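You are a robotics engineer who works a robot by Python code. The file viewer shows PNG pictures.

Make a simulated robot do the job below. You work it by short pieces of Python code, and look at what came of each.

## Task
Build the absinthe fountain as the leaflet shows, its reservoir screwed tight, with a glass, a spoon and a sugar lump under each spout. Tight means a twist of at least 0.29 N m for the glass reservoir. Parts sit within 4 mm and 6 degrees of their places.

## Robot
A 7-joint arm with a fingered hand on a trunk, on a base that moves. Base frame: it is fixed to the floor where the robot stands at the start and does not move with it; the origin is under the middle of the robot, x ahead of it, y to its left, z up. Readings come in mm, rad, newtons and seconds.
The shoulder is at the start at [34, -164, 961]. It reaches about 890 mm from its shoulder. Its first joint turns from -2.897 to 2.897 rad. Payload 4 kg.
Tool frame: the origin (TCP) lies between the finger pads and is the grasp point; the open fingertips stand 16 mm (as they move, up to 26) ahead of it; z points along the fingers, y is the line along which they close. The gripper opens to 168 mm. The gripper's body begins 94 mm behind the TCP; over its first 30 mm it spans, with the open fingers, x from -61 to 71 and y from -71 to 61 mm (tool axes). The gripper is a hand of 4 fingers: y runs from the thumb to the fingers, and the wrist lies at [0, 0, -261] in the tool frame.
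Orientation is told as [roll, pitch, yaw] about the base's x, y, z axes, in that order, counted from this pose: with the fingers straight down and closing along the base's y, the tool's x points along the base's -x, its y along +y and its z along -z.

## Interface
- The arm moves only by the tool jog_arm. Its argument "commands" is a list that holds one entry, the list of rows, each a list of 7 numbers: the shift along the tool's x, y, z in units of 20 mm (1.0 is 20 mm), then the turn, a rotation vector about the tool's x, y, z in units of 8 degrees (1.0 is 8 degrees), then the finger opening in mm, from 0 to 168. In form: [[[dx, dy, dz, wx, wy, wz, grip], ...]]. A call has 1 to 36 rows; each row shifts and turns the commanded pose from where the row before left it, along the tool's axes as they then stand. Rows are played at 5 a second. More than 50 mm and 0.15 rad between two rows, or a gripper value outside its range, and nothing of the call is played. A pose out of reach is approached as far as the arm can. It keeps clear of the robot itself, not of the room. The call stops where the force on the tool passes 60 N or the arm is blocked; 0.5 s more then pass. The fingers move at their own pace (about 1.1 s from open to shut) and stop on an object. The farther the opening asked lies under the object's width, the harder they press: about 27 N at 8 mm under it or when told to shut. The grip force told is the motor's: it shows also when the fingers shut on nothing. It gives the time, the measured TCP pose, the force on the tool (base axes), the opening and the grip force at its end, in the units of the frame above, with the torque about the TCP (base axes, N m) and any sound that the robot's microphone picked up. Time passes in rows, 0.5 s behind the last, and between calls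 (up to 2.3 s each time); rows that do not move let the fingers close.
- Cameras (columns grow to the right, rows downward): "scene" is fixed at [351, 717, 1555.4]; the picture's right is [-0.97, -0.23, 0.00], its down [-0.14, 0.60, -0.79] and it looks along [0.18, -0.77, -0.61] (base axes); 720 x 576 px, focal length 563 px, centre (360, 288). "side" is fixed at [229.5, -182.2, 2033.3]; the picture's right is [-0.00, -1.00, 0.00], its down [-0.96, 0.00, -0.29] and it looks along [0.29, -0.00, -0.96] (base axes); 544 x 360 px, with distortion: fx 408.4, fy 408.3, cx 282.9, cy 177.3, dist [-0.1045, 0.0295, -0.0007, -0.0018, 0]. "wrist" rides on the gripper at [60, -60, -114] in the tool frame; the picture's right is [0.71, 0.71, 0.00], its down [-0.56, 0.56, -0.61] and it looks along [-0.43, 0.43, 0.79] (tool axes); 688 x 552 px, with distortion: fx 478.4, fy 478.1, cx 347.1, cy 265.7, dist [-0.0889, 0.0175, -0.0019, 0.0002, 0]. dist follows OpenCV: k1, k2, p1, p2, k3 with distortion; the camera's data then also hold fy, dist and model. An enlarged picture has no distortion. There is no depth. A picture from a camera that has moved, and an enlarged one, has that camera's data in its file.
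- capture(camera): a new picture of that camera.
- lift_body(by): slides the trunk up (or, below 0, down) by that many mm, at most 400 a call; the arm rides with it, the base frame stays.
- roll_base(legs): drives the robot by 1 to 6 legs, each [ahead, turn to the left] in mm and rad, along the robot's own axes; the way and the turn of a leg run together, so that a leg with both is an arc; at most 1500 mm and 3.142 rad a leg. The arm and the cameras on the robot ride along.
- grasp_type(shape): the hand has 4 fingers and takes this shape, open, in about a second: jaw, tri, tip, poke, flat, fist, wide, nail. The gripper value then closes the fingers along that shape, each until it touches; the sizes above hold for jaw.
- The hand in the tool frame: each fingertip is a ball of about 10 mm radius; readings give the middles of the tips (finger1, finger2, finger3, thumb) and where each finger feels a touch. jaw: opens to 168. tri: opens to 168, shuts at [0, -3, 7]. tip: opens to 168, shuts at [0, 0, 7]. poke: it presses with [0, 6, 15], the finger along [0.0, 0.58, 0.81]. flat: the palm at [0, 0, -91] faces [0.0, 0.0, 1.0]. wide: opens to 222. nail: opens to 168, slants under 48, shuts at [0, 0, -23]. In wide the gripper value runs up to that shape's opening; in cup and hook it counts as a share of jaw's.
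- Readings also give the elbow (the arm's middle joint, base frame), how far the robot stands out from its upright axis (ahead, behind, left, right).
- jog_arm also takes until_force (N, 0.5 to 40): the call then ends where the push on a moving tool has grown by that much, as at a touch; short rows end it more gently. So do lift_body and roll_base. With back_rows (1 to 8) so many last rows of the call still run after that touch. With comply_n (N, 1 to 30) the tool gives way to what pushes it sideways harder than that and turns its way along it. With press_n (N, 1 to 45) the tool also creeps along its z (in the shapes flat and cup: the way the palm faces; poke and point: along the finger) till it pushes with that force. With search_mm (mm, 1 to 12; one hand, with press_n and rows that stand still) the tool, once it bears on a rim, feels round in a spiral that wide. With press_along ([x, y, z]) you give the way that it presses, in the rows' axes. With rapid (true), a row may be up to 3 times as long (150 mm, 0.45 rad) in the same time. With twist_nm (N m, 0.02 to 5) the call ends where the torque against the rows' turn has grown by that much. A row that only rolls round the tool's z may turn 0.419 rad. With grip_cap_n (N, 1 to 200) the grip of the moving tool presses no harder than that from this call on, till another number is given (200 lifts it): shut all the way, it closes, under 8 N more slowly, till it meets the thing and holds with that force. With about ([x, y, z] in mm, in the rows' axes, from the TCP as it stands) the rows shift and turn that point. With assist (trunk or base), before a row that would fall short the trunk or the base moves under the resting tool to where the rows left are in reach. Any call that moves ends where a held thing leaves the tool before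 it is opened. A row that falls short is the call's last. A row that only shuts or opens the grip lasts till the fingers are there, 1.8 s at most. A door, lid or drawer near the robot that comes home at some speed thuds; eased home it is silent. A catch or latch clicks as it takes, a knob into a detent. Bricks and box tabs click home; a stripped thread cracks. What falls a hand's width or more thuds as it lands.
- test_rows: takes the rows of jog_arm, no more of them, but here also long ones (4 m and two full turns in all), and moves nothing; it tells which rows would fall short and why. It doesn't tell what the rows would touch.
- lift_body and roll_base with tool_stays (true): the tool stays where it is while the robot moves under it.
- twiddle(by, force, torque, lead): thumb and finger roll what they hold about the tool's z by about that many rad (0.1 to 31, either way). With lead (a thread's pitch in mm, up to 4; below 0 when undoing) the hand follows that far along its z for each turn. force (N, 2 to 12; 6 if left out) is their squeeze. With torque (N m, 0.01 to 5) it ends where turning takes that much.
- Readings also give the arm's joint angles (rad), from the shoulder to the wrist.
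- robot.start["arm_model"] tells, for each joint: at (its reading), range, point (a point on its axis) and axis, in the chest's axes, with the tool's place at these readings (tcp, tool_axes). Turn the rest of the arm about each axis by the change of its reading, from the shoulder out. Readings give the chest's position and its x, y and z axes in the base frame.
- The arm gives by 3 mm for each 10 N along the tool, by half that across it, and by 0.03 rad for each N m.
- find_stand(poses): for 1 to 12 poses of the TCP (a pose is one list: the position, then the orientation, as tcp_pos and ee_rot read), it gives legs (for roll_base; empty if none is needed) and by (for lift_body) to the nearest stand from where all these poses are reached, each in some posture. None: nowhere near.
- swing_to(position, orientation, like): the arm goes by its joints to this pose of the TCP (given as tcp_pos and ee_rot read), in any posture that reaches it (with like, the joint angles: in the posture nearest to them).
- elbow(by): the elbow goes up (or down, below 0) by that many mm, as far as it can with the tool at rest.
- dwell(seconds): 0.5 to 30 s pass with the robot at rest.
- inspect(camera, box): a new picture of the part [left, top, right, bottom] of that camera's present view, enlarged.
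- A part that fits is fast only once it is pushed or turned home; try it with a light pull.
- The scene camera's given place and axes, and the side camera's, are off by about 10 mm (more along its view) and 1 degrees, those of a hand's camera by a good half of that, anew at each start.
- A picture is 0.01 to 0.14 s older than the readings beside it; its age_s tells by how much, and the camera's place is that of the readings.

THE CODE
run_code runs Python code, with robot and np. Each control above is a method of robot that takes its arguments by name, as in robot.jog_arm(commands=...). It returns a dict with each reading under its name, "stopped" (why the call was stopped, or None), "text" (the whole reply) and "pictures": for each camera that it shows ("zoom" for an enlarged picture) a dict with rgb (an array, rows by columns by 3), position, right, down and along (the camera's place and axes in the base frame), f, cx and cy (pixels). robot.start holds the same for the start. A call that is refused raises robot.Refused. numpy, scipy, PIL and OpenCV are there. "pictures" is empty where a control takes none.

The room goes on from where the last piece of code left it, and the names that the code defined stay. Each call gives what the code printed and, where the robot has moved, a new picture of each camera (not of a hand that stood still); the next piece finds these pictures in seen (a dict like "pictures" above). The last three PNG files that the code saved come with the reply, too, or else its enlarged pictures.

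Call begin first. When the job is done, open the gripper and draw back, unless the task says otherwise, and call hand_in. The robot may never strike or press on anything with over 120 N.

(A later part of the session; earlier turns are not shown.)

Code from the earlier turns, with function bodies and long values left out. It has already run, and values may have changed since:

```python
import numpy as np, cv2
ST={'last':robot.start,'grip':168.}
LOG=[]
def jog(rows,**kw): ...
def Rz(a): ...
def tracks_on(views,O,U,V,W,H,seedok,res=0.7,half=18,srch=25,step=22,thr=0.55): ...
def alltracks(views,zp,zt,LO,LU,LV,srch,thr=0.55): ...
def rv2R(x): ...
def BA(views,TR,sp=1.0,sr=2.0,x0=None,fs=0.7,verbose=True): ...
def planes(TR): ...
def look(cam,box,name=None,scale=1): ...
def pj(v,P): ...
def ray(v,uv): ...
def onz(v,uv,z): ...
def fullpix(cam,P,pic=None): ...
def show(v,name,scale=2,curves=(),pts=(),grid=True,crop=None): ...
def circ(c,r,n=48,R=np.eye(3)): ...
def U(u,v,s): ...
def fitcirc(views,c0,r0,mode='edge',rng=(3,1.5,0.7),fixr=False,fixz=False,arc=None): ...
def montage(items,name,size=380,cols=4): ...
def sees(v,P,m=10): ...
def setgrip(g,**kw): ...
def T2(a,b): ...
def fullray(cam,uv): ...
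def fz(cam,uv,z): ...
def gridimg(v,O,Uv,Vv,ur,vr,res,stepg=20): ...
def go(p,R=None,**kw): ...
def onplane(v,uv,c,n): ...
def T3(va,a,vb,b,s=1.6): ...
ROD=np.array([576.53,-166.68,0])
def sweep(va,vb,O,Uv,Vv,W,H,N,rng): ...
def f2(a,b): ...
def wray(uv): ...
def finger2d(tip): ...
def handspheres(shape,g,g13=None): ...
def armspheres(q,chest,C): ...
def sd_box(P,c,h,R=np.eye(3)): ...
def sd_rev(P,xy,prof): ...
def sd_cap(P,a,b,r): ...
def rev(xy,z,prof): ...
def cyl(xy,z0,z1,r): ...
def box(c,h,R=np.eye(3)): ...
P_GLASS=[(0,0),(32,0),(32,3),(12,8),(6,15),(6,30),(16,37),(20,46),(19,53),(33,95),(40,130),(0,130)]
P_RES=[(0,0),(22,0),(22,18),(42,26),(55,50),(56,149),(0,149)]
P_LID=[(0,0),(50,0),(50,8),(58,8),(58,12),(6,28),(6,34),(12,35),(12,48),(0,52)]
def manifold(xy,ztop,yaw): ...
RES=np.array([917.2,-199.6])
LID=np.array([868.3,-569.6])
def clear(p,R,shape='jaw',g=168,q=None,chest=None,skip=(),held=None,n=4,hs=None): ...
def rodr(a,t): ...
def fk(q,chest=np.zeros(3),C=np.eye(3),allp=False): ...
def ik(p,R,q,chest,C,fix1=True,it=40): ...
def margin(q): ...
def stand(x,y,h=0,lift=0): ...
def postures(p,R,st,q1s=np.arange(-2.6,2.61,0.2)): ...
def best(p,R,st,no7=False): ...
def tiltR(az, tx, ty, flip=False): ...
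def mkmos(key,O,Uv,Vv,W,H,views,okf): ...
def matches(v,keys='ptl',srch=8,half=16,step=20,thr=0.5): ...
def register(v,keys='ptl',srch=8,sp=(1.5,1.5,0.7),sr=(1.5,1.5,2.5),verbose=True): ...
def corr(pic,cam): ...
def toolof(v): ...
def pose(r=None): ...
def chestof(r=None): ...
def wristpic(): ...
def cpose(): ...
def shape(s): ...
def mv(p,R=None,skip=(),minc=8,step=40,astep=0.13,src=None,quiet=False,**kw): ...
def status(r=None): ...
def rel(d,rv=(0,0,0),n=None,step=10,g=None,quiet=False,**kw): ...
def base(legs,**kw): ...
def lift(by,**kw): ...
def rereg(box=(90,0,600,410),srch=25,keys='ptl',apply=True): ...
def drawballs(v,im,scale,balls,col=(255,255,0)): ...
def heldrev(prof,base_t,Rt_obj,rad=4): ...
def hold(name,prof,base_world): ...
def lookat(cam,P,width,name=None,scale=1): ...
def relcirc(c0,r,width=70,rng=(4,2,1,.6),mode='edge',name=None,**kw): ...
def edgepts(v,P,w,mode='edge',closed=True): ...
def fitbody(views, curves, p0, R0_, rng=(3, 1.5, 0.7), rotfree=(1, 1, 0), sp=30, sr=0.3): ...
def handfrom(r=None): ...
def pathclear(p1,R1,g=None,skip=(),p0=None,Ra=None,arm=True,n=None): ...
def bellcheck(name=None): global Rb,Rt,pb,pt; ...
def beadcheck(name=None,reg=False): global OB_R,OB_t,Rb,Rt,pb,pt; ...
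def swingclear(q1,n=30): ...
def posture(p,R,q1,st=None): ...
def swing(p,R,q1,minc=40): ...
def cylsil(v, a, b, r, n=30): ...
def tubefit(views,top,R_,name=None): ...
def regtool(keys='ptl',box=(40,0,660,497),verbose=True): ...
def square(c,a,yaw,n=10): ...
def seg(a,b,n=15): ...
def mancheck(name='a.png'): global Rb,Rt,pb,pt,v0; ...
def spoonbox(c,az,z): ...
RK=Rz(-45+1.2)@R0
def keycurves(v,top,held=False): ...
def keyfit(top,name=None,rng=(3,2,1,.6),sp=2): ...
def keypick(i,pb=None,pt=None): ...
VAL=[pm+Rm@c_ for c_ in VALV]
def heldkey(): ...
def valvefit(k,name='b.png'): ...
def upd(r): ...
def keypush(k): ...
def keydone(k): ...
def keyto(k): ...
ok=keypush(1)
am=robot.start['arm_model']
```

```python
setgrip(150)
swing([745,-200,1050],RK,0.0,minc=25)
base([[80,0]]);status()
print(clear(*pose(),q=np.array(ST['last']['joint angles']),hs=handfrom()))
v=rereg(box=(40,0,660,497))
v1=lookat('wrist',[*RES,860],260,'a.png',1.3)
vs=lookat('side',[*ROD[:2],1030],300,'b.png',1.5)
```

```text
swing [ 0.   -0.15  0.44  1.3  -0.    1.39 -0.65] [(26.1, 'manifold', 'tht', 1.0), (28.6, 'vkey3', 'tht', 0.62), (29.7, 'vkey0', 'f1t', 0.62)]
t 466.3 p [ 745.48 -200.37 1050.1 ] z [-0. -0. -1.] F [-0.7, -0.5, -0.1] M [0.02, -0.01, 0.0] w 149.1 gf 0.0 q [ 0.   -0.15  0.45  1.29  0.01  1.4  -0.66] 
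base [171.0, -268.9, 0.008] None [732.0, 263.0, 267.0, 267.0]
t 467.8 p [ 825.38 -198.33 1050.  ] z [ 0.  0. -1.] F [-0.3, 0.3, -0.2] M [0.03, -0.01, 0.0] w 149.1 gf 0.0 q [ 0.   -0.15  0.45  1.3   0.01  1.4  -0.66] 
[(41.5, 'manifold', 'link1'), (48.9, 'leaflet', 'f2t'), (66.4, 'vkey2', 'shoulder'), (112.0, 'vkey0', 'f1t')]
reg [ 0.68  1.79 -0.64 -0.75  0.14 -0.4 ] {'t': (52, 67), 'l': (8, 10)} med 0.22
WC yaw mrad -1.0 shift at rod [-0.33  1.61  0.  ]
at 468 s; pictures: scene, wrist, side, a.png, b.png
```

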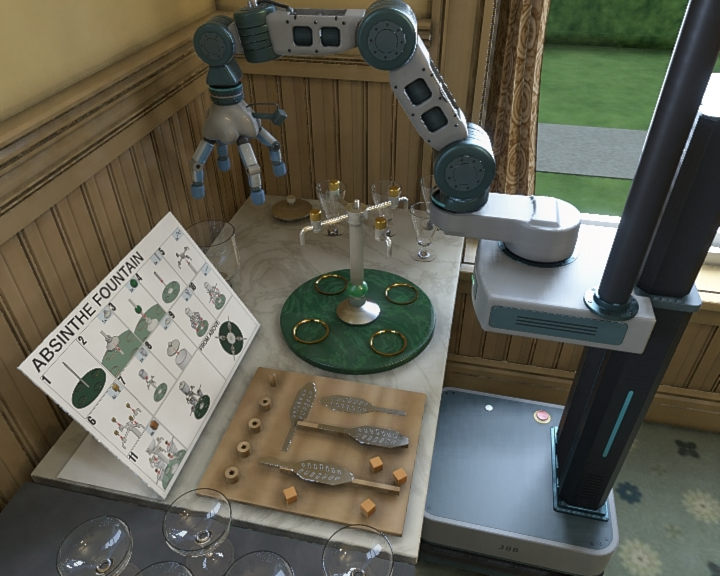

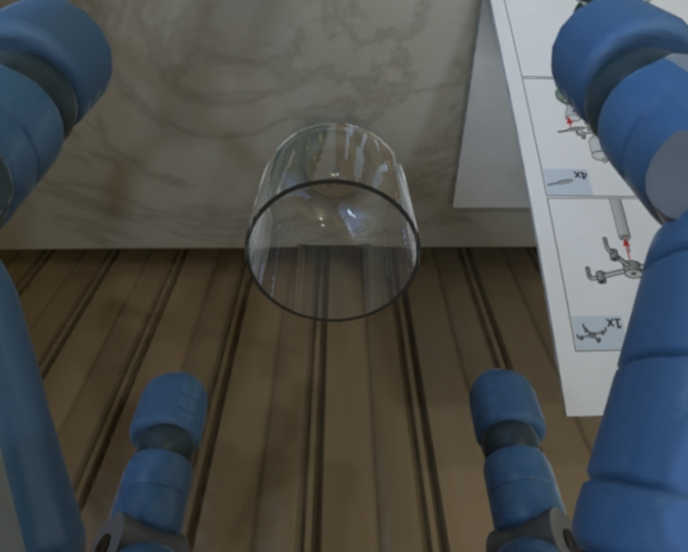

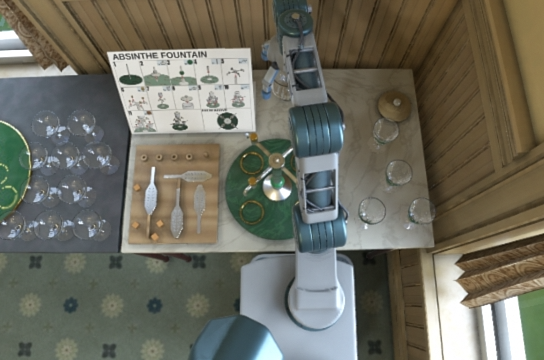

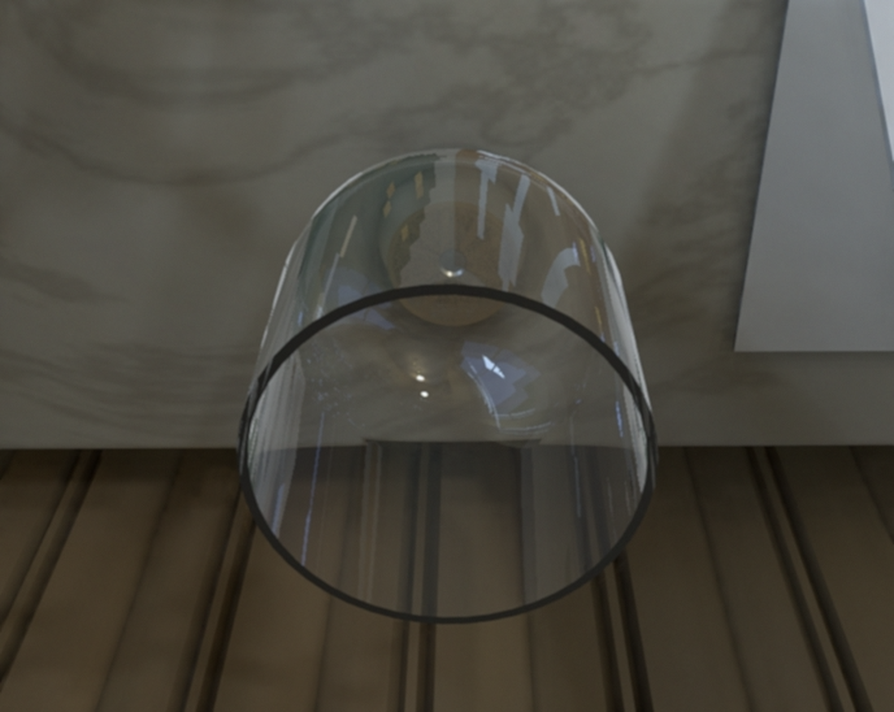

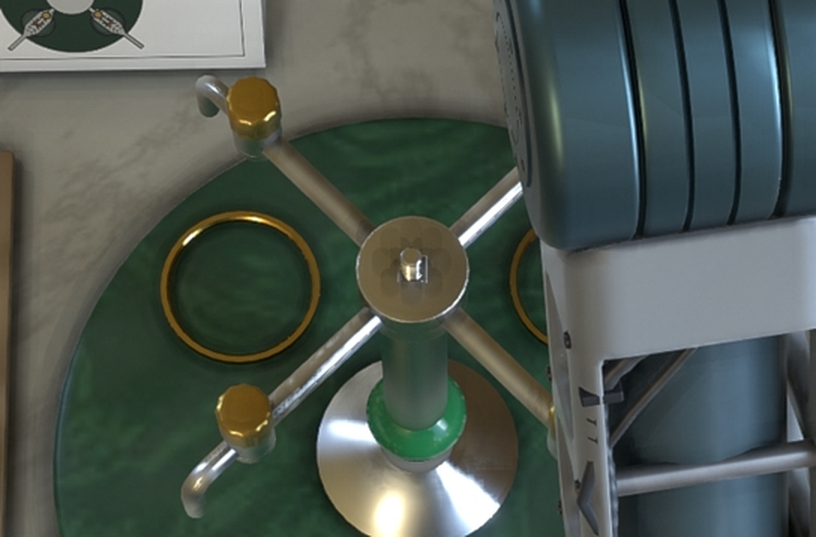

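```python
print(fitcirc([v1],[*RES,911.4],54,'dark',rng=(5,3,1.5),fixz=True))
mv([*RES,975],RK)
v2=lookat('wrist',[*RES,900],200)
f=fitcirc([v2],[*RES,911.4],54,'dark',rng=(5,3,1.5),fixz=True);print(f,toolof(v2)[0])
f12=fitcirc([v1,v2],[*RES,911.4],54,'dark',rng=(5,3,1.5));print(f12)
show(v2,'a.png',1.3,[circ(*f[:2])])
```

```text
(array([ 917.88, -199.09,  911.4 ]), np.float64(54.41513593958483), np.float64(0.240393001558174))
t 469.0 p [ 916.14 -200.74  975.6 ] z [-0. -0. -1.] F [0.5, 0.5, -0.6] M [0.02, 0.01, 0.01] w 149.1 gf 0.1 q [-0.04 -0.07  0.96  0.69  0.01  1.49 -0.71] 
   clr [(30.3, 'leaflet', 'f2t', 0.4), (40.1, 'manifold', 'link1', 1.0)]
(array([ 919.83, -200.14,  911.4 ]), np.float64(53.85780290007332), np.float64(0.19916001443391612)) [ 917.11 -201.31  974.03]
(array([ 922.84, -199.61,  904.84]), np.float64(56.05419585769027), np.float64(0.32950335294052285))
at 469 s; pictures: scene, wrist, side, a.png
```

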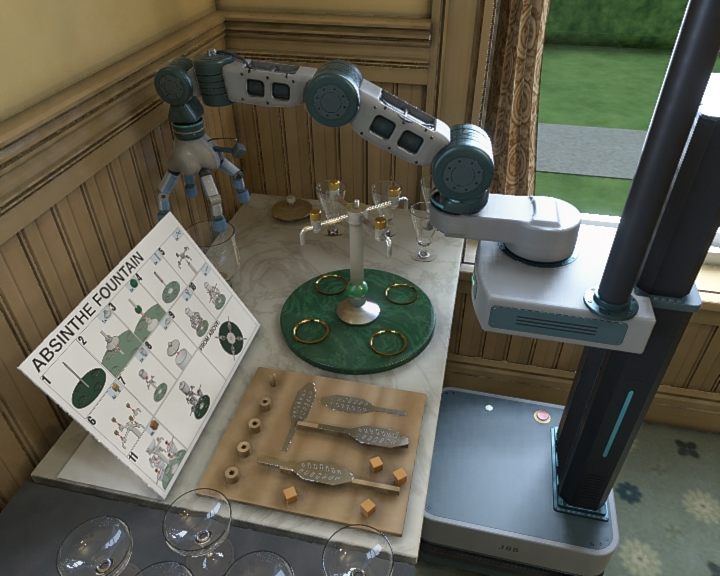

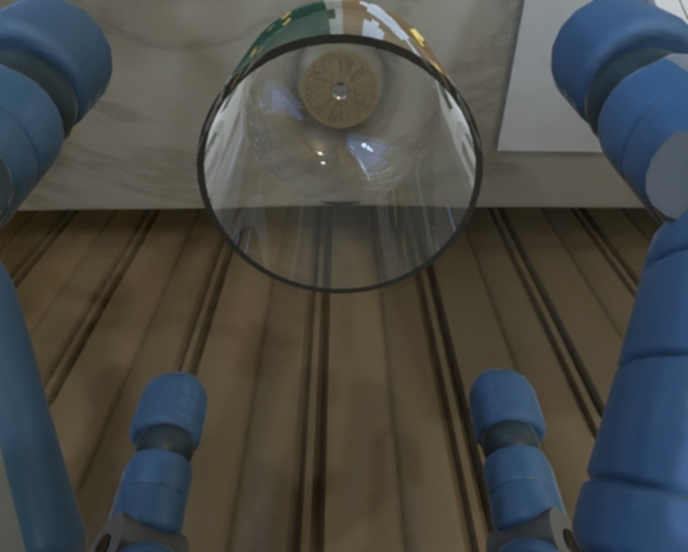

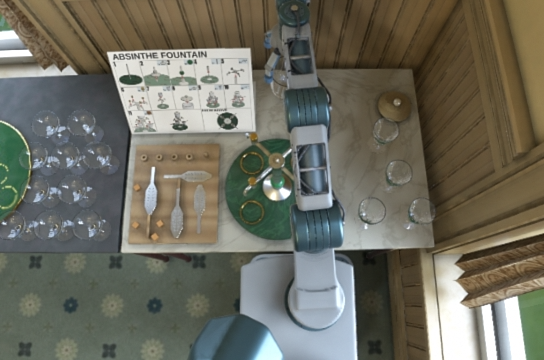

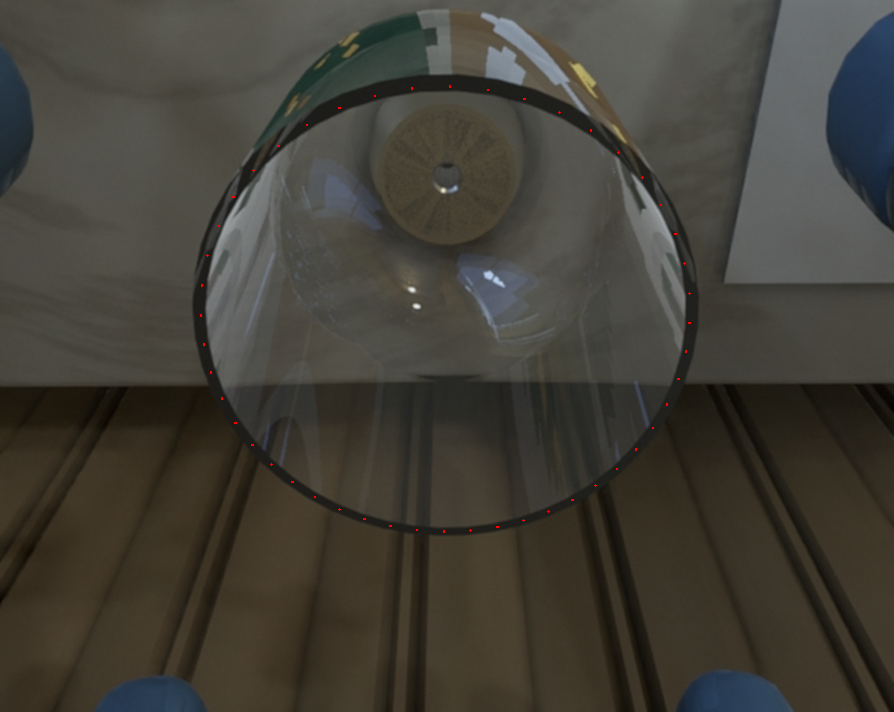

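```python
def rimfit(v,c,ro=55.6,ri=52.8,name=None,rot=(0,0,0),R_=np.eye(3),rng=(1.4,1,.6),sp=3):
    C=[(circ([0,0,0],ro,90),'edge',True),(circ([0,0,0],ri,90),'edge',True)]
    pb,Rb,e=fitbody([v],C,c,R_,rng=rng,rotfree=rot,sp=sp)
    if name: show(v,name,1.3,[pb+x[0]@Rb.T for x in C])
    return pb,Rb,e
fo=fitcirc([v2],[919.3,-200.1,911.4],55.6,'edge',rng=(1.2,.8,.5),fixz=True);fi=fitcirc([v2],[919.3,-200.1,911.4],52.8,'edge',rng=(1.2,.8,.5),fixz=True);print(fo,fi)
show(v2,'a.png',1.3,[circ(*fo[:2],90),circ(*fi[:2],90)])
vf=lookat('wrist',[*RES,780],80)
for z in (774,778,782):
    print(z,onz(vf,np.array([vf['pic']['cx'],vf['pic']['cy']]),z))
show(vf,'b.png',1.3,[circ([*fo[0][:2],778],22,40),circ([*fo[0][:2],762],22,40),circ([*fo[0][:2],778],4,20)])
```

```text
(array([ 919.4 , -200.12,  911.4 ]), np.float64(55.5482779969588), np.float64(0.06363096011775138)) (array([ 919.42, -200.17,  911.4 ]), np.float64(52.79395035822204), np.float64(0.06164360455694752))
774 [1063.63 -192.88  774.  ]
778 [1060.58 -192.98  778.  ]
782 [1057.53 -193.09  782.  ]
at 469 s; pictures: a.png, b.png
```

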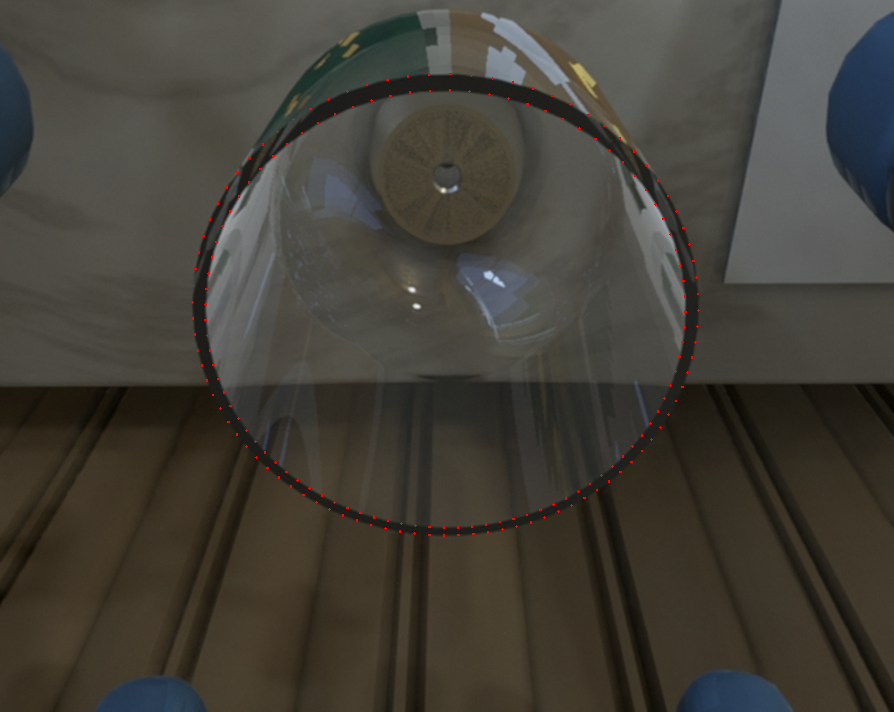

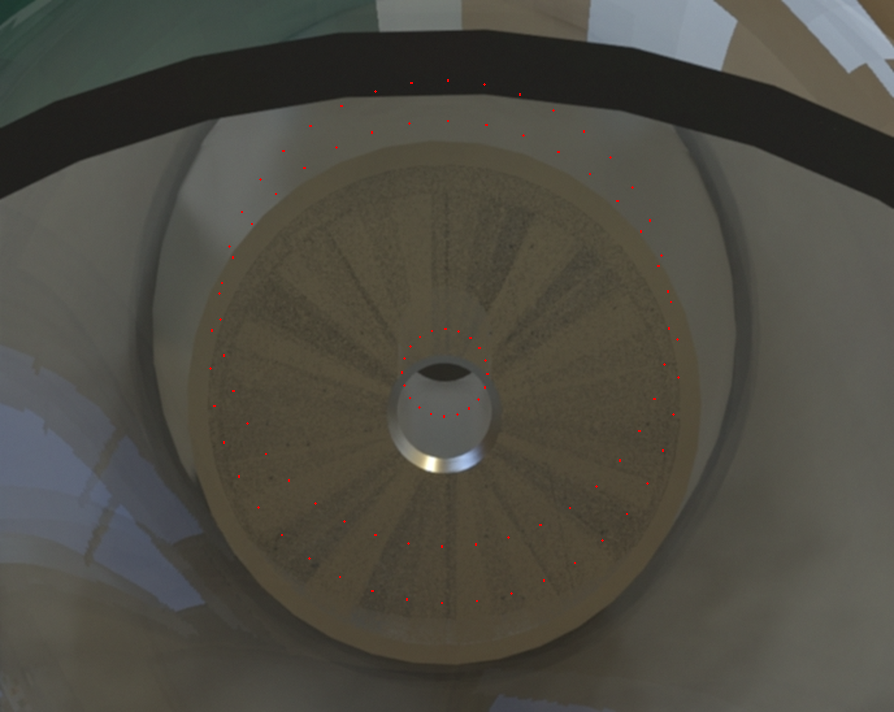

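```python
c=fo[0]
fd=fitcirc([vf],[c[0],c[1],790],23,'edge',rng=(1.5,.8,.5),fixz=True);print(fd)
fh=fitcirc([vf],[c[0],c[1],790],5.1,'edge',rng=(1,.6,.4),fixz=True);print(fh)
# height at which disc is concentric with rim
o,d=vf['p'],fd[0]-vf['p'];s=(c[0]-o[0])/d[0];print('disc z',o[2]+s*d[2],'r',fd[1]*s,'y',o[1]+s*d[1])
pt,Rt=toolof(v2)
rel([c[0]-pt[0],c[1]-pt[1],-30],step=15,quiet=True)
setgrip(138)
v3=lookat('wrist',[*RES,900],220);f3=fitcirc([v3],c,52.8,'edge',rng=(1.4,.8,.5),fixz=True);pt,Rt=toolof(v3);print(f3,pt,Rt[:,2])
show(v3,'a.png',1.3,[circ(*f3[:2],90)])
print(pathclear(np.array([*c[:2],866]),RK))
```

```text
(array([ 919.66, -200.16,  790.  ]), np.float64(23.31533763670735), np.float64(0.027167035811073187))
(array([ 919.97, -200.33,  790.  ]), np.float64(4.906620049503505), np.float64(0.07622398121010304))
disc z 790.8316946294514 r 23.248246107354063 y -200.1590584503706
(array([ 917.93, -199.03,  911.4 ]), np.float64(53.07083157730008), np.float64(0.07837988130481927)) [ 917.52 -199.03  945.38] [-0. -0. -1.]
[(9.0, 'res', 'f1t', 0.43), (35.0, 'leaflet', 'f1p', 1.0), (40.0, 'manifold', 'link1', 0.14), (42.7, 'vkey2', 'upper', 1.0)]
at 471 s; pictures: scene, wrist, side, a.png
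```

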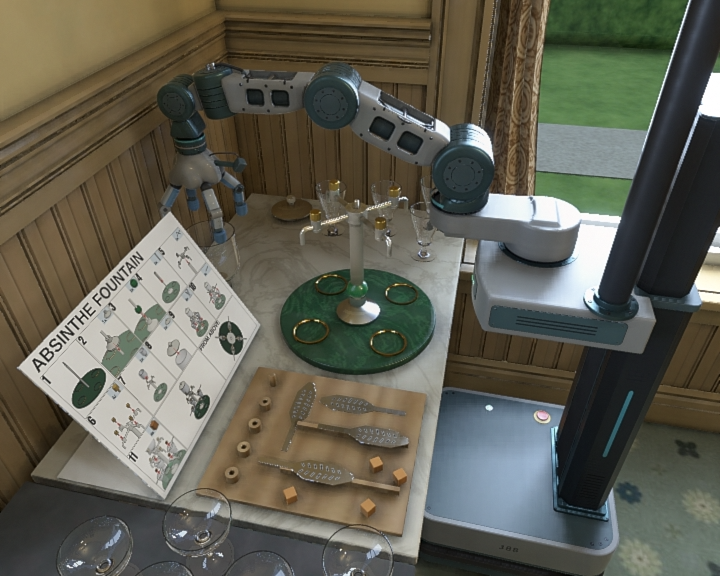

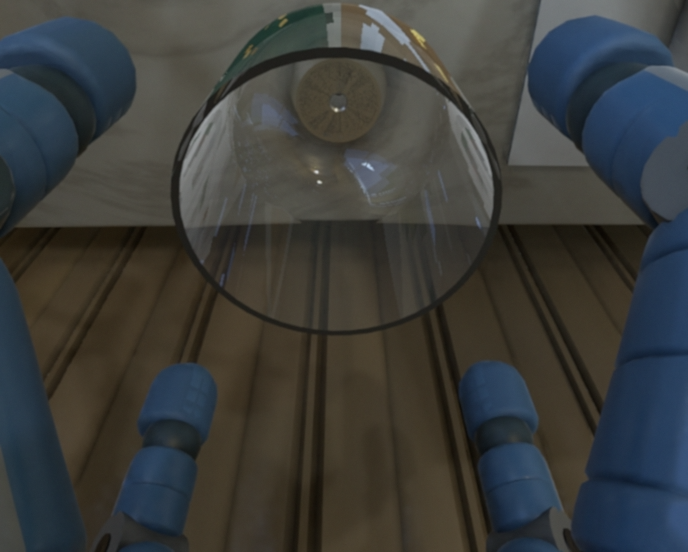

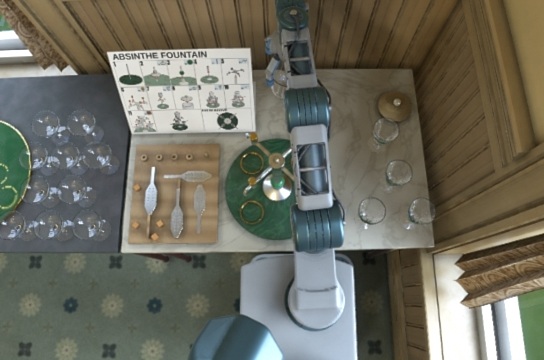

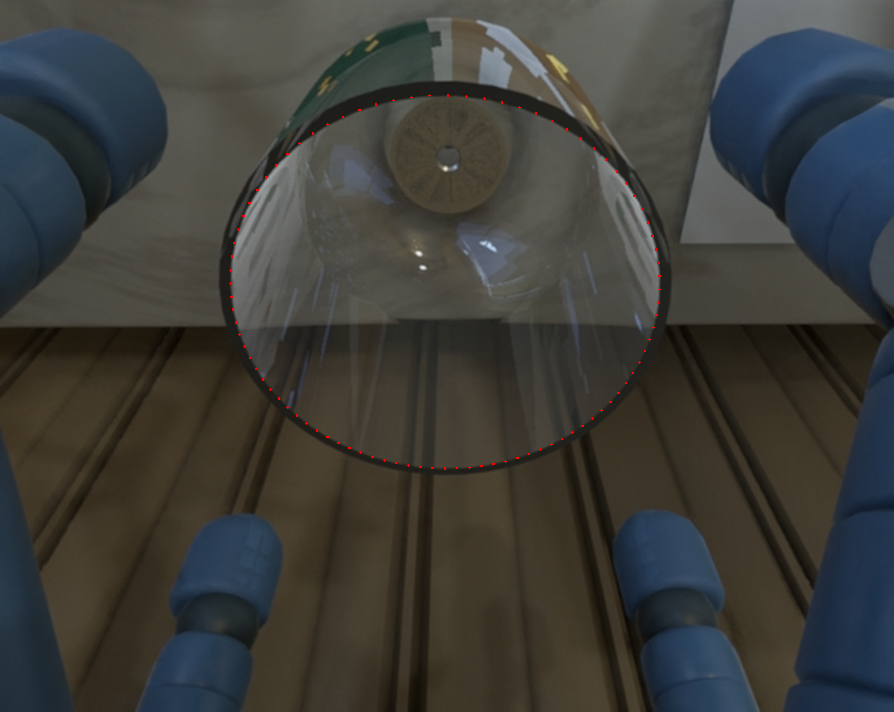

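```python
rel([0.4,0,-78],step=8,until_force=3)
v4=look('wrist',[0,0,688,552])
pt,Rt=toolof(v4);print(pt,Rt[:,2])
def resfit(v,guess=None,name='a.png',rng=(2.5,1.4,1,.6)):
    pt,Rt=toolof(v)
    if guess is None: guess=(pt+Rt@[0,0,-44],np.eye(3))
    C=[(circ([0,0,0],55.7,120),'edge',True),(circ([0,0,0],52.95,120),'edge',True),(circ([0,0,-120.6],23.3,60),'edge',True)]
    pb,Rb,e=fitbody([v],C,guess[0],guess[1],rng=rng,rotfree=(1,1,0),sp=4,sr=.05)
    if name: show(v,name,1.3,[pb+x[0]@Rb.T for x in C])
    print('rim world',pb,'axis',Rb[:,2]*1000,'| tool: rim',Rt.T@(pb-pt),'foot',Rt.T@(pb-Rb[:,2]*149.4-pt),'e %.2f'%e)
    return pb,Rb,pt,Rt
o=resfit(v4,(np.array([pt[0],pt[1],911.4]),np.eye(3)),rng=(1.4,1,.6))
```

```text
t 474.6 p [ 919.44 -199.14  866.9 ] z [-0. -0. -1.] F [0.6, 0.7, 0.1] M [0.02, -0.03, -0.02] w 138.0 gf 0.1 q [-0.02 -0.09  1.06  0.88  0.    1.2  -0.69] 
[ 917.75 -200.52  866.61] [ 0. -0. -1.]
rim world [ 918.22 -200.89  910.68] axis [   0.57    0.19 1000.  ] | tool: rim [ -0.65   0.02 -44.07] foot [ -0.44   0.08 105.33] e 0.07
at 475 s; pictures: scene, wrist, side, a.png
```

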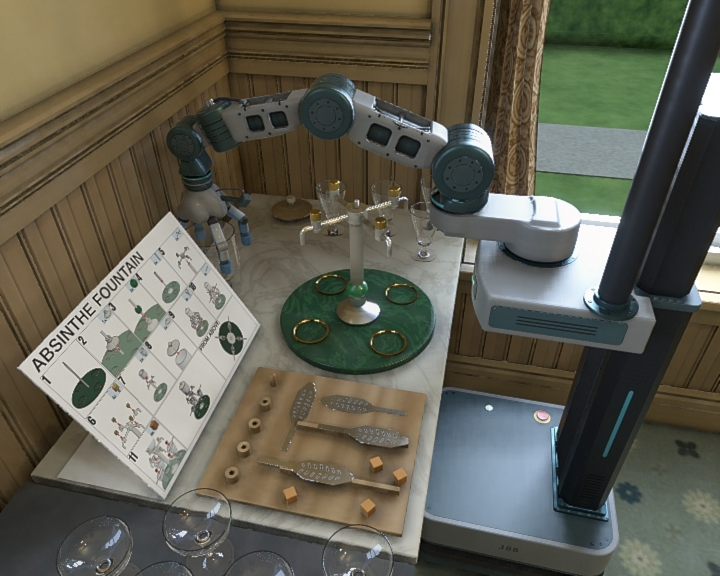

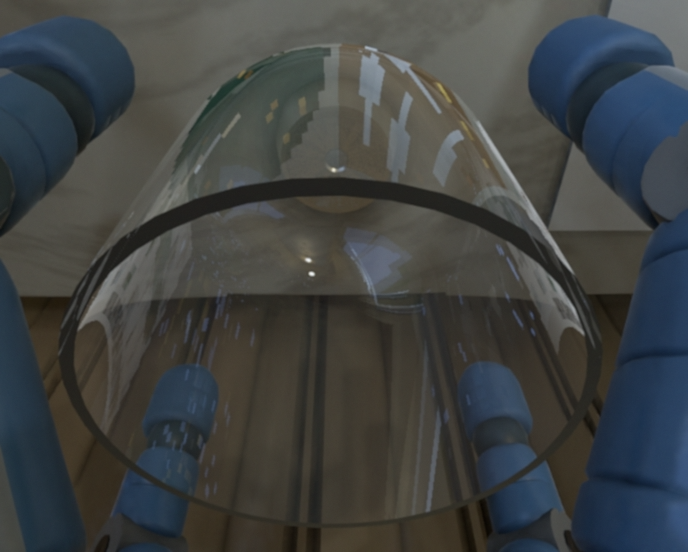

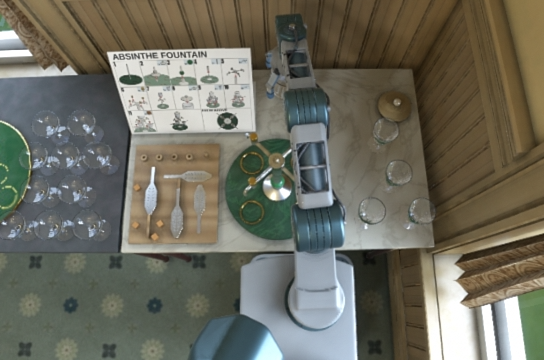

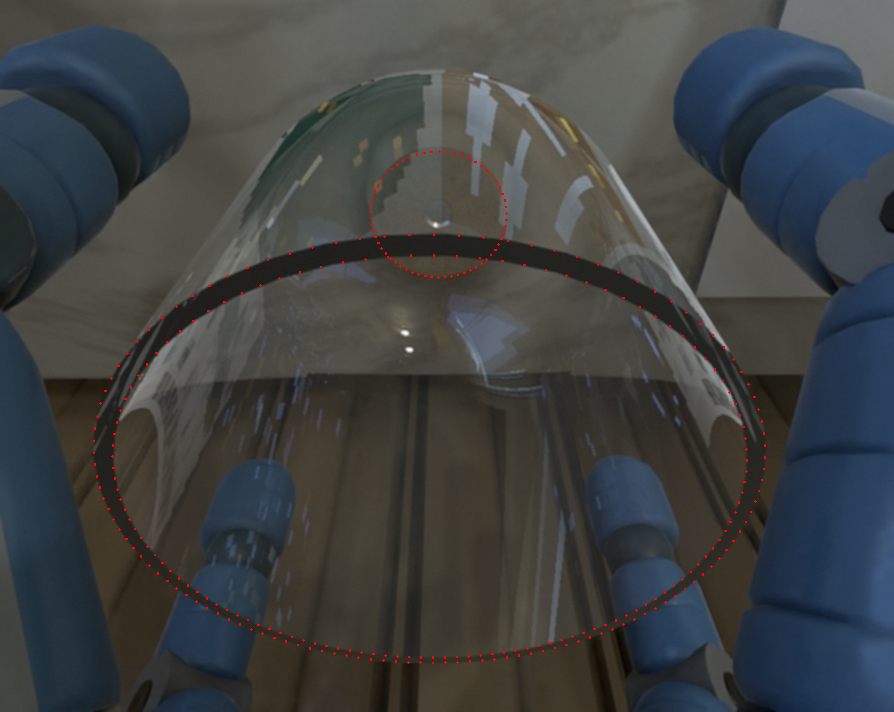

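```python
F0=np.array(upd(robot.dwell(seconds=1))['mean force']) if 'mean force' in upd(robot.dwell(seconds=.5)) else np.array(ST['last']['force']);print(F0)
setgrip(120,grip_cap_n=5);setgrip(0,grip_cap_n=5);status()
setgrip(0,grip_cap_n=15);jog([[0,0,0,0,0,0,0]]*2);status()
o=resfit(look('wrist',[0,0,688,552]),o[:2],None)
rel([0,0,20],step=4);jog([[0,0,0,0,0,0,0]]*4);status()
pt,Rt=pose()
o=resfit(look('wrist',[0,0,688,552]))
```

```text
[-0.18 -0.11  0.1 ]
t 478.2 p [ 919.54 -199.34  867.  ] z [ 0.  0. -1.] F [0.19, -0.28, -0.2] M [-0.01, 0.03, 0.02] w 107.1 gf 5.1 q [-0.02 -0.09  1.06  0.88  0.    1.19 -0.69] 
    touch : [[55.3, 2.1, 7.0], [-1.9, 55.2, 7.1], [-56.1, -1.6, 6.9], [2.2, -55.9, 6.1]]
t 479.3 p [ 919.44 -199.24  867.  ] z [ 0.  0. -1.] F [-0.47, -0.38, -0.03] M [0.04, -0.06, -0.03] w 104.7 gf 14.7 q [-0.02 -0.09  1.06  0.89  0.    1.19 -0.69] 
    touch : [[55.4, 0.6, 6.7], [-1.0, 56.2, 6.6], [-55.8, -1.4, 6.7], [0.1, -55.6, 6.1]]
rim world [ 918.37 -200.62  910.81] axis [   1.94    1.89 1000.  ] | tool: rim [ -0.48   0.4  -44.18] foot [ -0.25  -0.13 105.22] e 0.07
t 480.8 p [ 918.64 -197.94  885.8 ] z [-0. -0. -1.] F [0.4, 0.2, -3.3] M [-0.01, -0.01, 0.02] w 104.7 gf 15.2 q [-0.02 -0.09  1.03  0.87  0.01  1.24 -0.69] 
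    touch : [[54.8, 0.8, 6.7], [-1.1, 56.0, 7.0], [-56.1, -0.6, 7.3], [0.0, -55.6, 6.0]]
t 481.7 p [ 918.74 -197.84  885.8 ] z [-0. -0. -1.] F [0.14, 0.18, -4.27] M [0.0, 0.0, 0.04] w 104.7 gf 14.4 q [-0.02 -0.09  1.03  0.87  0.    1.24 -0.69] 
    touch : [[55.0, 0.8, 6.9], [-1.5, 55.5, 6.1], [-55.9, -0.5, 6.6], [0.8, -54.4, 5.6]]
rim world [ 918.43 -200.24  931.45] axis [  6.27   2.81 999.98] | tool: rim [ -0.47   0.46 -44.04] foot [ -0.1   -0.3  105.36] e 0.06
at 482 s; pictures: scene, wrist, side, a.png
```

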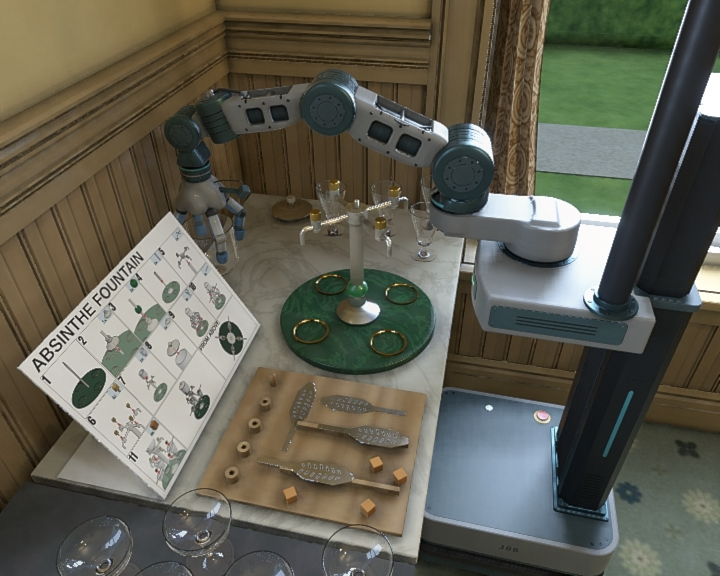

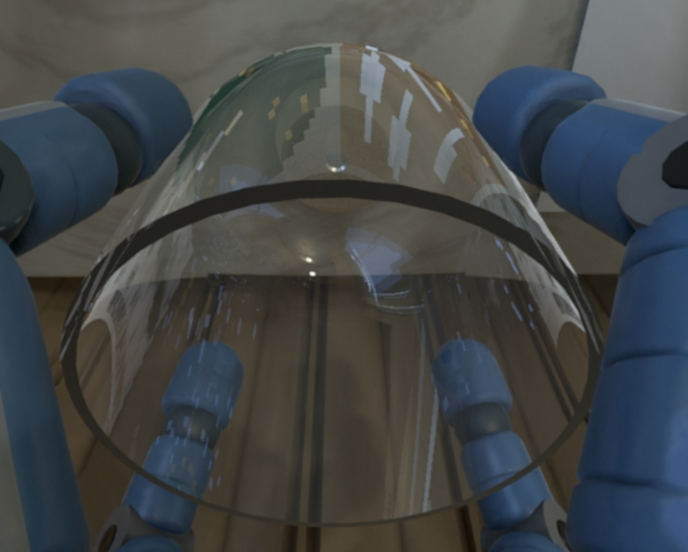

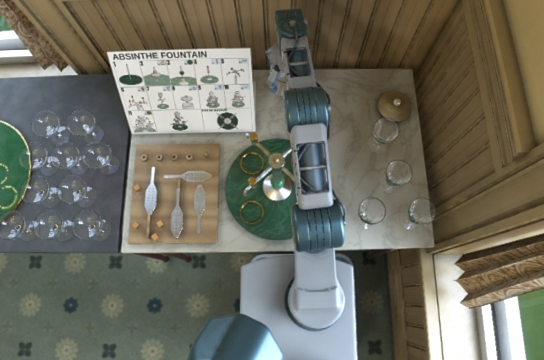

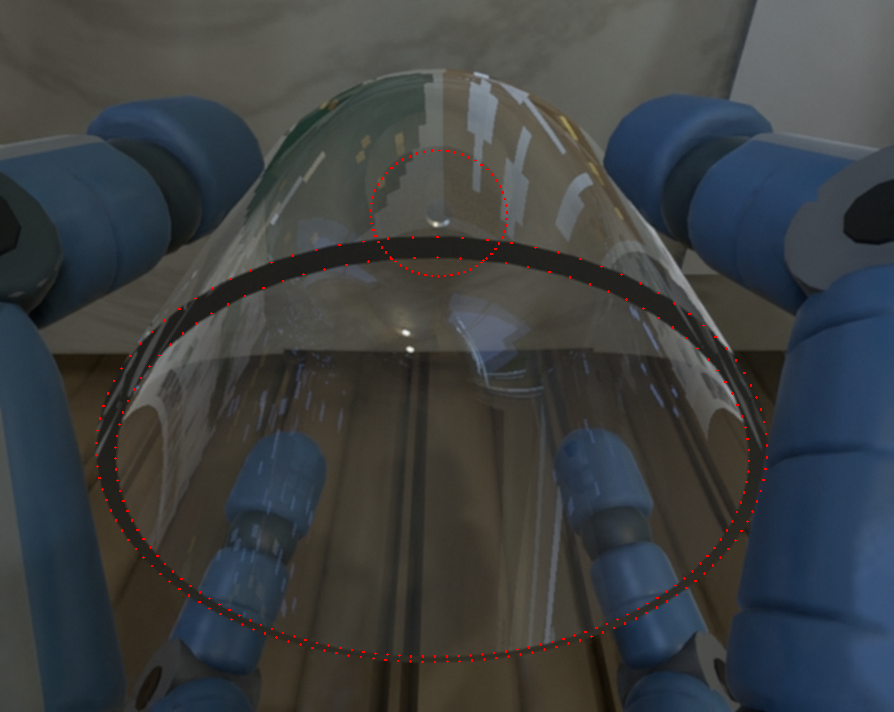

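```python
p,R=pose();hold('res',P_RES,p+R@[0,0,105.3])
mv([900,-215,950],RK,step=20)
mv([820,-225,1040],RK,step=25)
mv([800,-225,1085],RK,step=25)
base([[-70,0]]);status()
print(clear(*pose(),q=np.array(ST['last']['joint angles']),hs=handfrom(),held=ST['held']))
for lf in (63,30,15):
    st=stand(100,-268,0,lf)
    for z in (1141,1170): print(lf,z,best(np.array([*ROD[:2],z]),RK,st,True))
```

```text
t 483.2 p [ 899.92 -215.72  949.  ] z [-0. -0. -1.] F [0.8, 0.3, -4.3] M [-0.01, 0.02, -0.01] w 104.6 gf 14.5 q [ 0.01 -0.1   0.84  1.    0.01  1.3  -0.71] 
    touch : [[55.3, 0.9, 7.2], [-0.3, 56.2, 6.6], [-56.1, -1.5, 7.4], [0.6, -55.0, 5.8]]
   clr [(29.2, 'table', 'held', 0.17), (39.5, 'leaflet', 'f1p', 0.17)]
t 484.8 p [ 819.21 -223.54 1040.3 ] z [ 0.01 -0.   -1.  ] F [0.1, -1.0, -4.1] M [0.01, 0.03, 0.01] w 104.6 gf 15.4 q [ 0.04 -0.14  0.4   1.39  0.01  1.34 -0.7 ] 
    touch : [[55.2, 1.0, 6.2], [-0.7, 55.9, 7.3], [-56.0, -1.1, 6.8], [1.1, -54.5, 5.7]]
   clr [(40.4, 'manifold', 'link1', 0.09), (54.1, 'leaflet', 'f2p', 0.18)]
t 485.7 p [ 799.11 -226.62 1085.  ] z [-0. -0. -1.] F [-0.8, -0.6, -3.6] M [0.02, -0.03, -0.01] w 104.6 gf 14.9 q [ 0.04 -0.14  0.33  1.35  0.03  1.47 -0.72] 
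    touch : [[54.9, 0.9, 7.1], [-0.6, 55.8, 6.9], [-55.4, -0.9, 7.5], [1.0, -55.4, 6.3]]
   clr [(40.3, 'manifold', 'link1', 0.2), (63.7, 'vkey2', 'shoulder', 0.6)]
base [98.4, -267.0, 0.006] None [705.0, 264.0, 267.0, 267.0]
t 487.4 p [ 727.71 -227.65 1085.6 ] z [-0. -0. -1.] F [-1.3, 0.1, -4.4] M [0.01, 0.0, -0.01] w 104.6 gf 15.3 q [ 0.04 -0.14  0.33  1.35  0.03  1.47 -0.72] 
    touch : [[55.0, 1.0, 7.1], [-0.3, 55.9, 6.2], [-56.1, -1.7, 6.8], [0.7, -54.4, 6.9]]
[(15.2, 'manifold', 'held'), (23.4, 'vkey3', 'held'), (76.2, 'vkey0', 'f1t'), (96.2, 'tube', 'held')]
63 1141 (array([ 0.2 , -0.69, -0.14,  1.72, -0.  ,  1.56, -0.32]), np.float64(0.45))
63 1170 (array([-0.6 ,  0.57, -0.15,  1.62,  0.  ,  1.66, -0.78]), np.float64(0.34))
30 1141 (array([-0.6 ,  0.57, -0.14,  1.61,  0.  ,  1.68, -0.78]), np.float64(0.33))
30 1170 (array([ 0.  , -0.38, -0.15,  1.51,  0.  ,  1.78, -0.42]), np.float64(0.23))
15 1141 (array([-0.6 ,  0.57, -0.13,  1.54,  0.  ,  1.73, -0.78]), np.float64(0.28))
15 1170 (array([-0.4 ,  0.26, -0.14,  1.44,  0.  ,  1.84, -0.67]), np.float64(0.17))
at 487 s; pictures: scene, wrist, side
```

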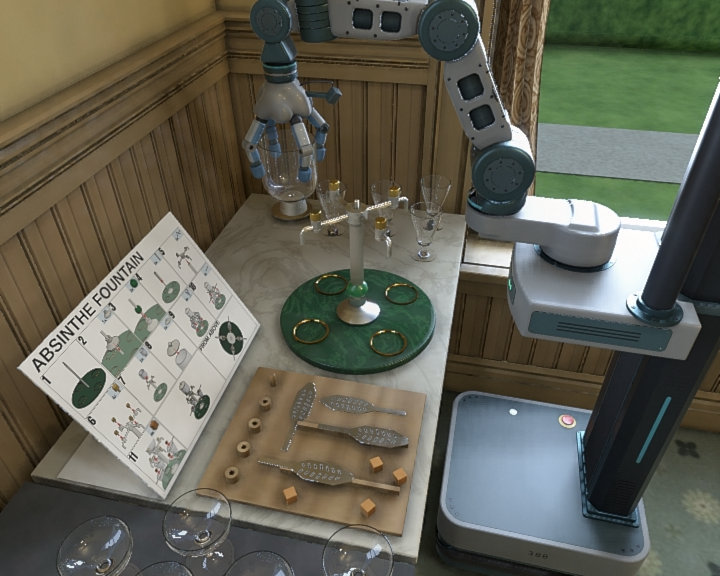

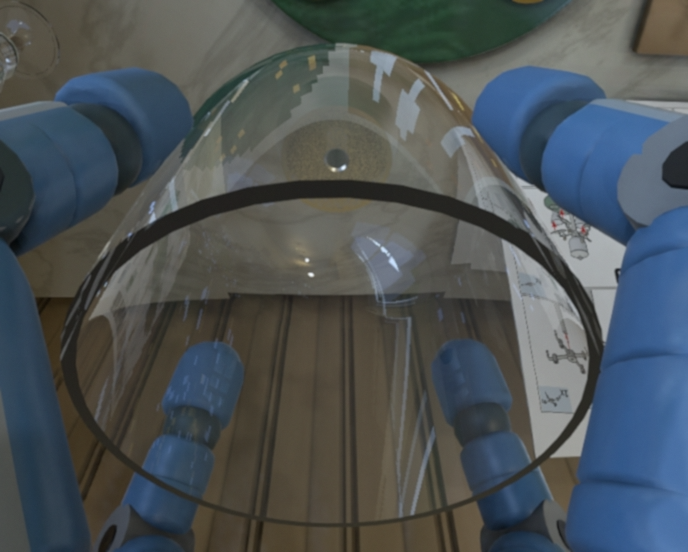

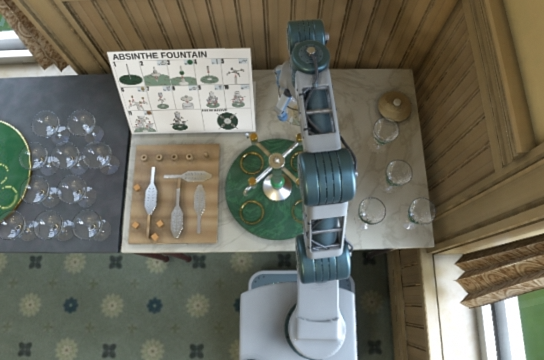

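```python
def baseclear(legs,n=12):
    p,R=pose();ch,C=chestof();q=np.array(ST['last']['joint angles']);hs=handfrom();worst={}
    o=np.array([ch[0],ch[1],0.]);T=np.eye(3);t=np.zeros(3)
    pl,Rl=C.T@(p-ch),C.T@R
    for a,b in legs:
        for i in range(n):
            C=C@Rz(np.degrees(b/n/2));ch=ch+C[:,0]*a/n;C=C@Rz(np.degrees(b/n/2))
            for d,k,l in clear(ch+C@pl,C@Rl,q=q,chest=(ch,C),held=ST['held'],hs=hs,n=5):
                if k not in worst or d<worst[k][0]: worst[k]=(d,k,l)
    return sorted(worst.values())[:3],ch,np.degrees(np.arctan2(C[1,0],C[0,0]))
_base0=base
def base(legs,minc=20,**kw):
    if not kw.get('tool_stays'):
        c=baseclear(legs);print('baseclear',c)
        if c[0][0][0]<minc: raise RuntimeError('base clearance')
    return _base0(legs,**kw)
mv([735,-225,1180],RK,step=25)
lift(-35,tool_stays=True);status()
```

```text
t 488.7 p [ 736.11 -223.75 1181.1 ] z [-0. -0. -1.] F [0.0, -1.6, -4.7] M [0.02, -0.03, -0.01] w 104.3 gf 14.6 q [-0.   -0.09  0.47  0.8  -0.01  1.88 -0.7 ] 
    touch : [[54.9, 0.7, 7.5], [-1.2, 56.0, 7.2], [-56.5, -0.9, 7.0], [1.1, -54.6, 6.8]]
   clr [(21.6, 'manifold', 'held', 0.12), (24.5, 'vkey3', 'held', 0.12)]
lift [-567.0, 23.0] None
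t 489.9 p [ 738.11 -224.16 1180.3 ] z [-0. -0. -1.] F [0.3, 0.1, -4.0] M [0.03, -0.02, 0.0] w 104.3 gf 14.8 q [-0.04 -0.04  0.55  0.59 -0.01  2.   -0.72] 
    touch : [[55.3, 0.9, 6.9], [-0.6, 56.0, 7.2], [-56.3, -0.9, 7.6], [1.2, -54.6, 6.0]]
    out of reach, approached as far as the arm can : row 1
at 490 s; pictures: scene, wrist, side
```

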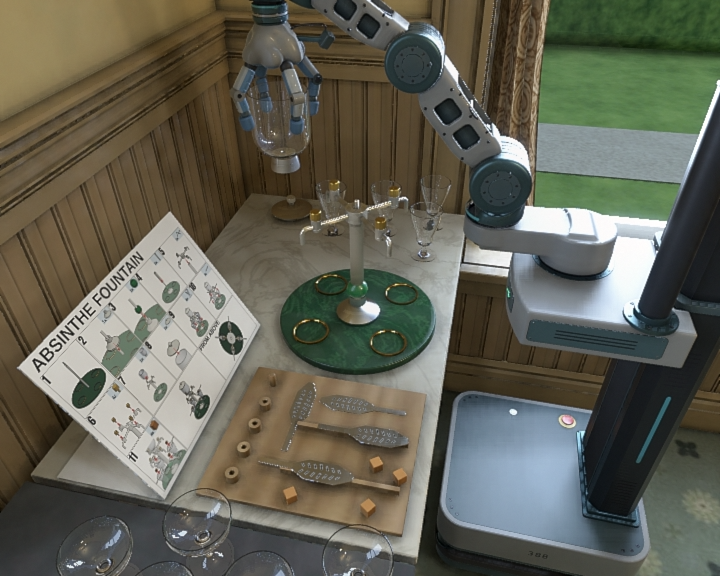

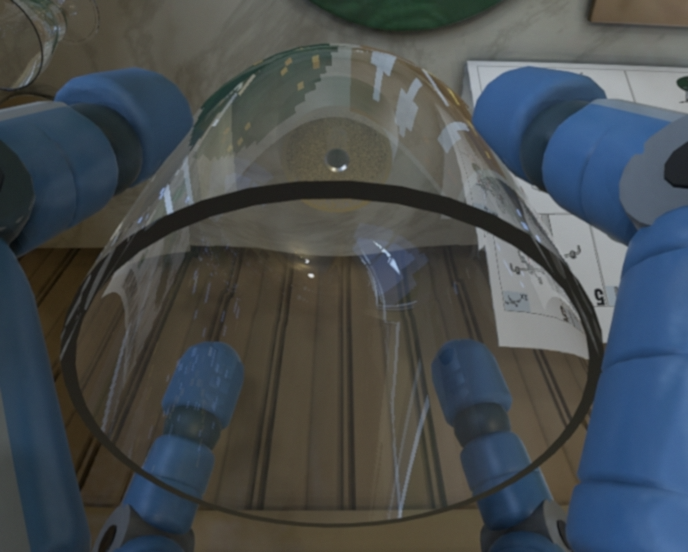

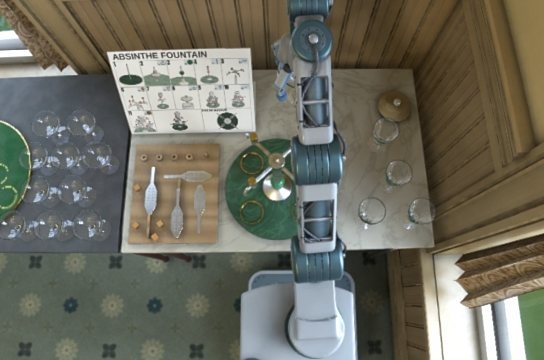

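```python
mv([ROD[0]+32,ROD[1],1175],RK,step=20)
lift(-14,tool_stays=True);status()
vw=lookat('wrist',[*ROD[:2],1045],110,'b.png',1.3)
pt,Rt=toolof(vw);print(pt,Rt[:,2])
show(vw,'b.png',1.3,[circ([*ROD[:2],1036],19.5,40),circ([*ROD[:2],1052],3,12)])
vc=lookat('scene',[*ROD[:2],1060],120,'c.png',1.3)
o=resfit(look('wrist',[0,0,688,552]),name=None)
```

```text
t 492.2 p [ 607.77 -165.82 1175.  ] z [-0.  0. -1.] F [0.2, 0.3, -3.9] M [-0.01, 0.0, 0.0] w 104.1 gf 14.6 q [-0.12 -0.15 -0.07  1.46  0.02  1.75 -0.55] 
    touch : [[55.4, 1.2, 6.4], [-0.8, 56.5, 7.3], [-56.3, -0.7, 5.6], [0.9, -55.0, 5.4]]
   clr [(19.8, 'rod', 'held', 1.0), (21.7, 'vkey3', 'held', 0.67)]
lift [-553.0, 37.0] None
t 493.2 p [ 607.67 -165.82 1175.5 ] z [-0.  0. -1.] F [-0.5, 0.0, -4.8] M [0.02, 0.0, 0.01] w 104.1 gf 15.7 q [-0.12 -0.14 -0.05  1.38  0.02  1.81 -0.55] 
    touch : [[54.6, 0.4, 8.0], [-1.0, 55.4, 7.7], [-56.8, -0.9, 5.9], [1.2, -54.7, 5.9]]
[ 606.31 -166.96 1174.51] [ 0.  0. -1.]
rim world [ 606.96 -167.17 1218.74] axis [  3.15  -2.69 999.99] | tool: rim [ -0.54   0.46 -44.23] foot [ -0.18  -0.12 105.16] e 0.06
at 493 s; pictures: scene, wrist, side, b.png, c.png
```

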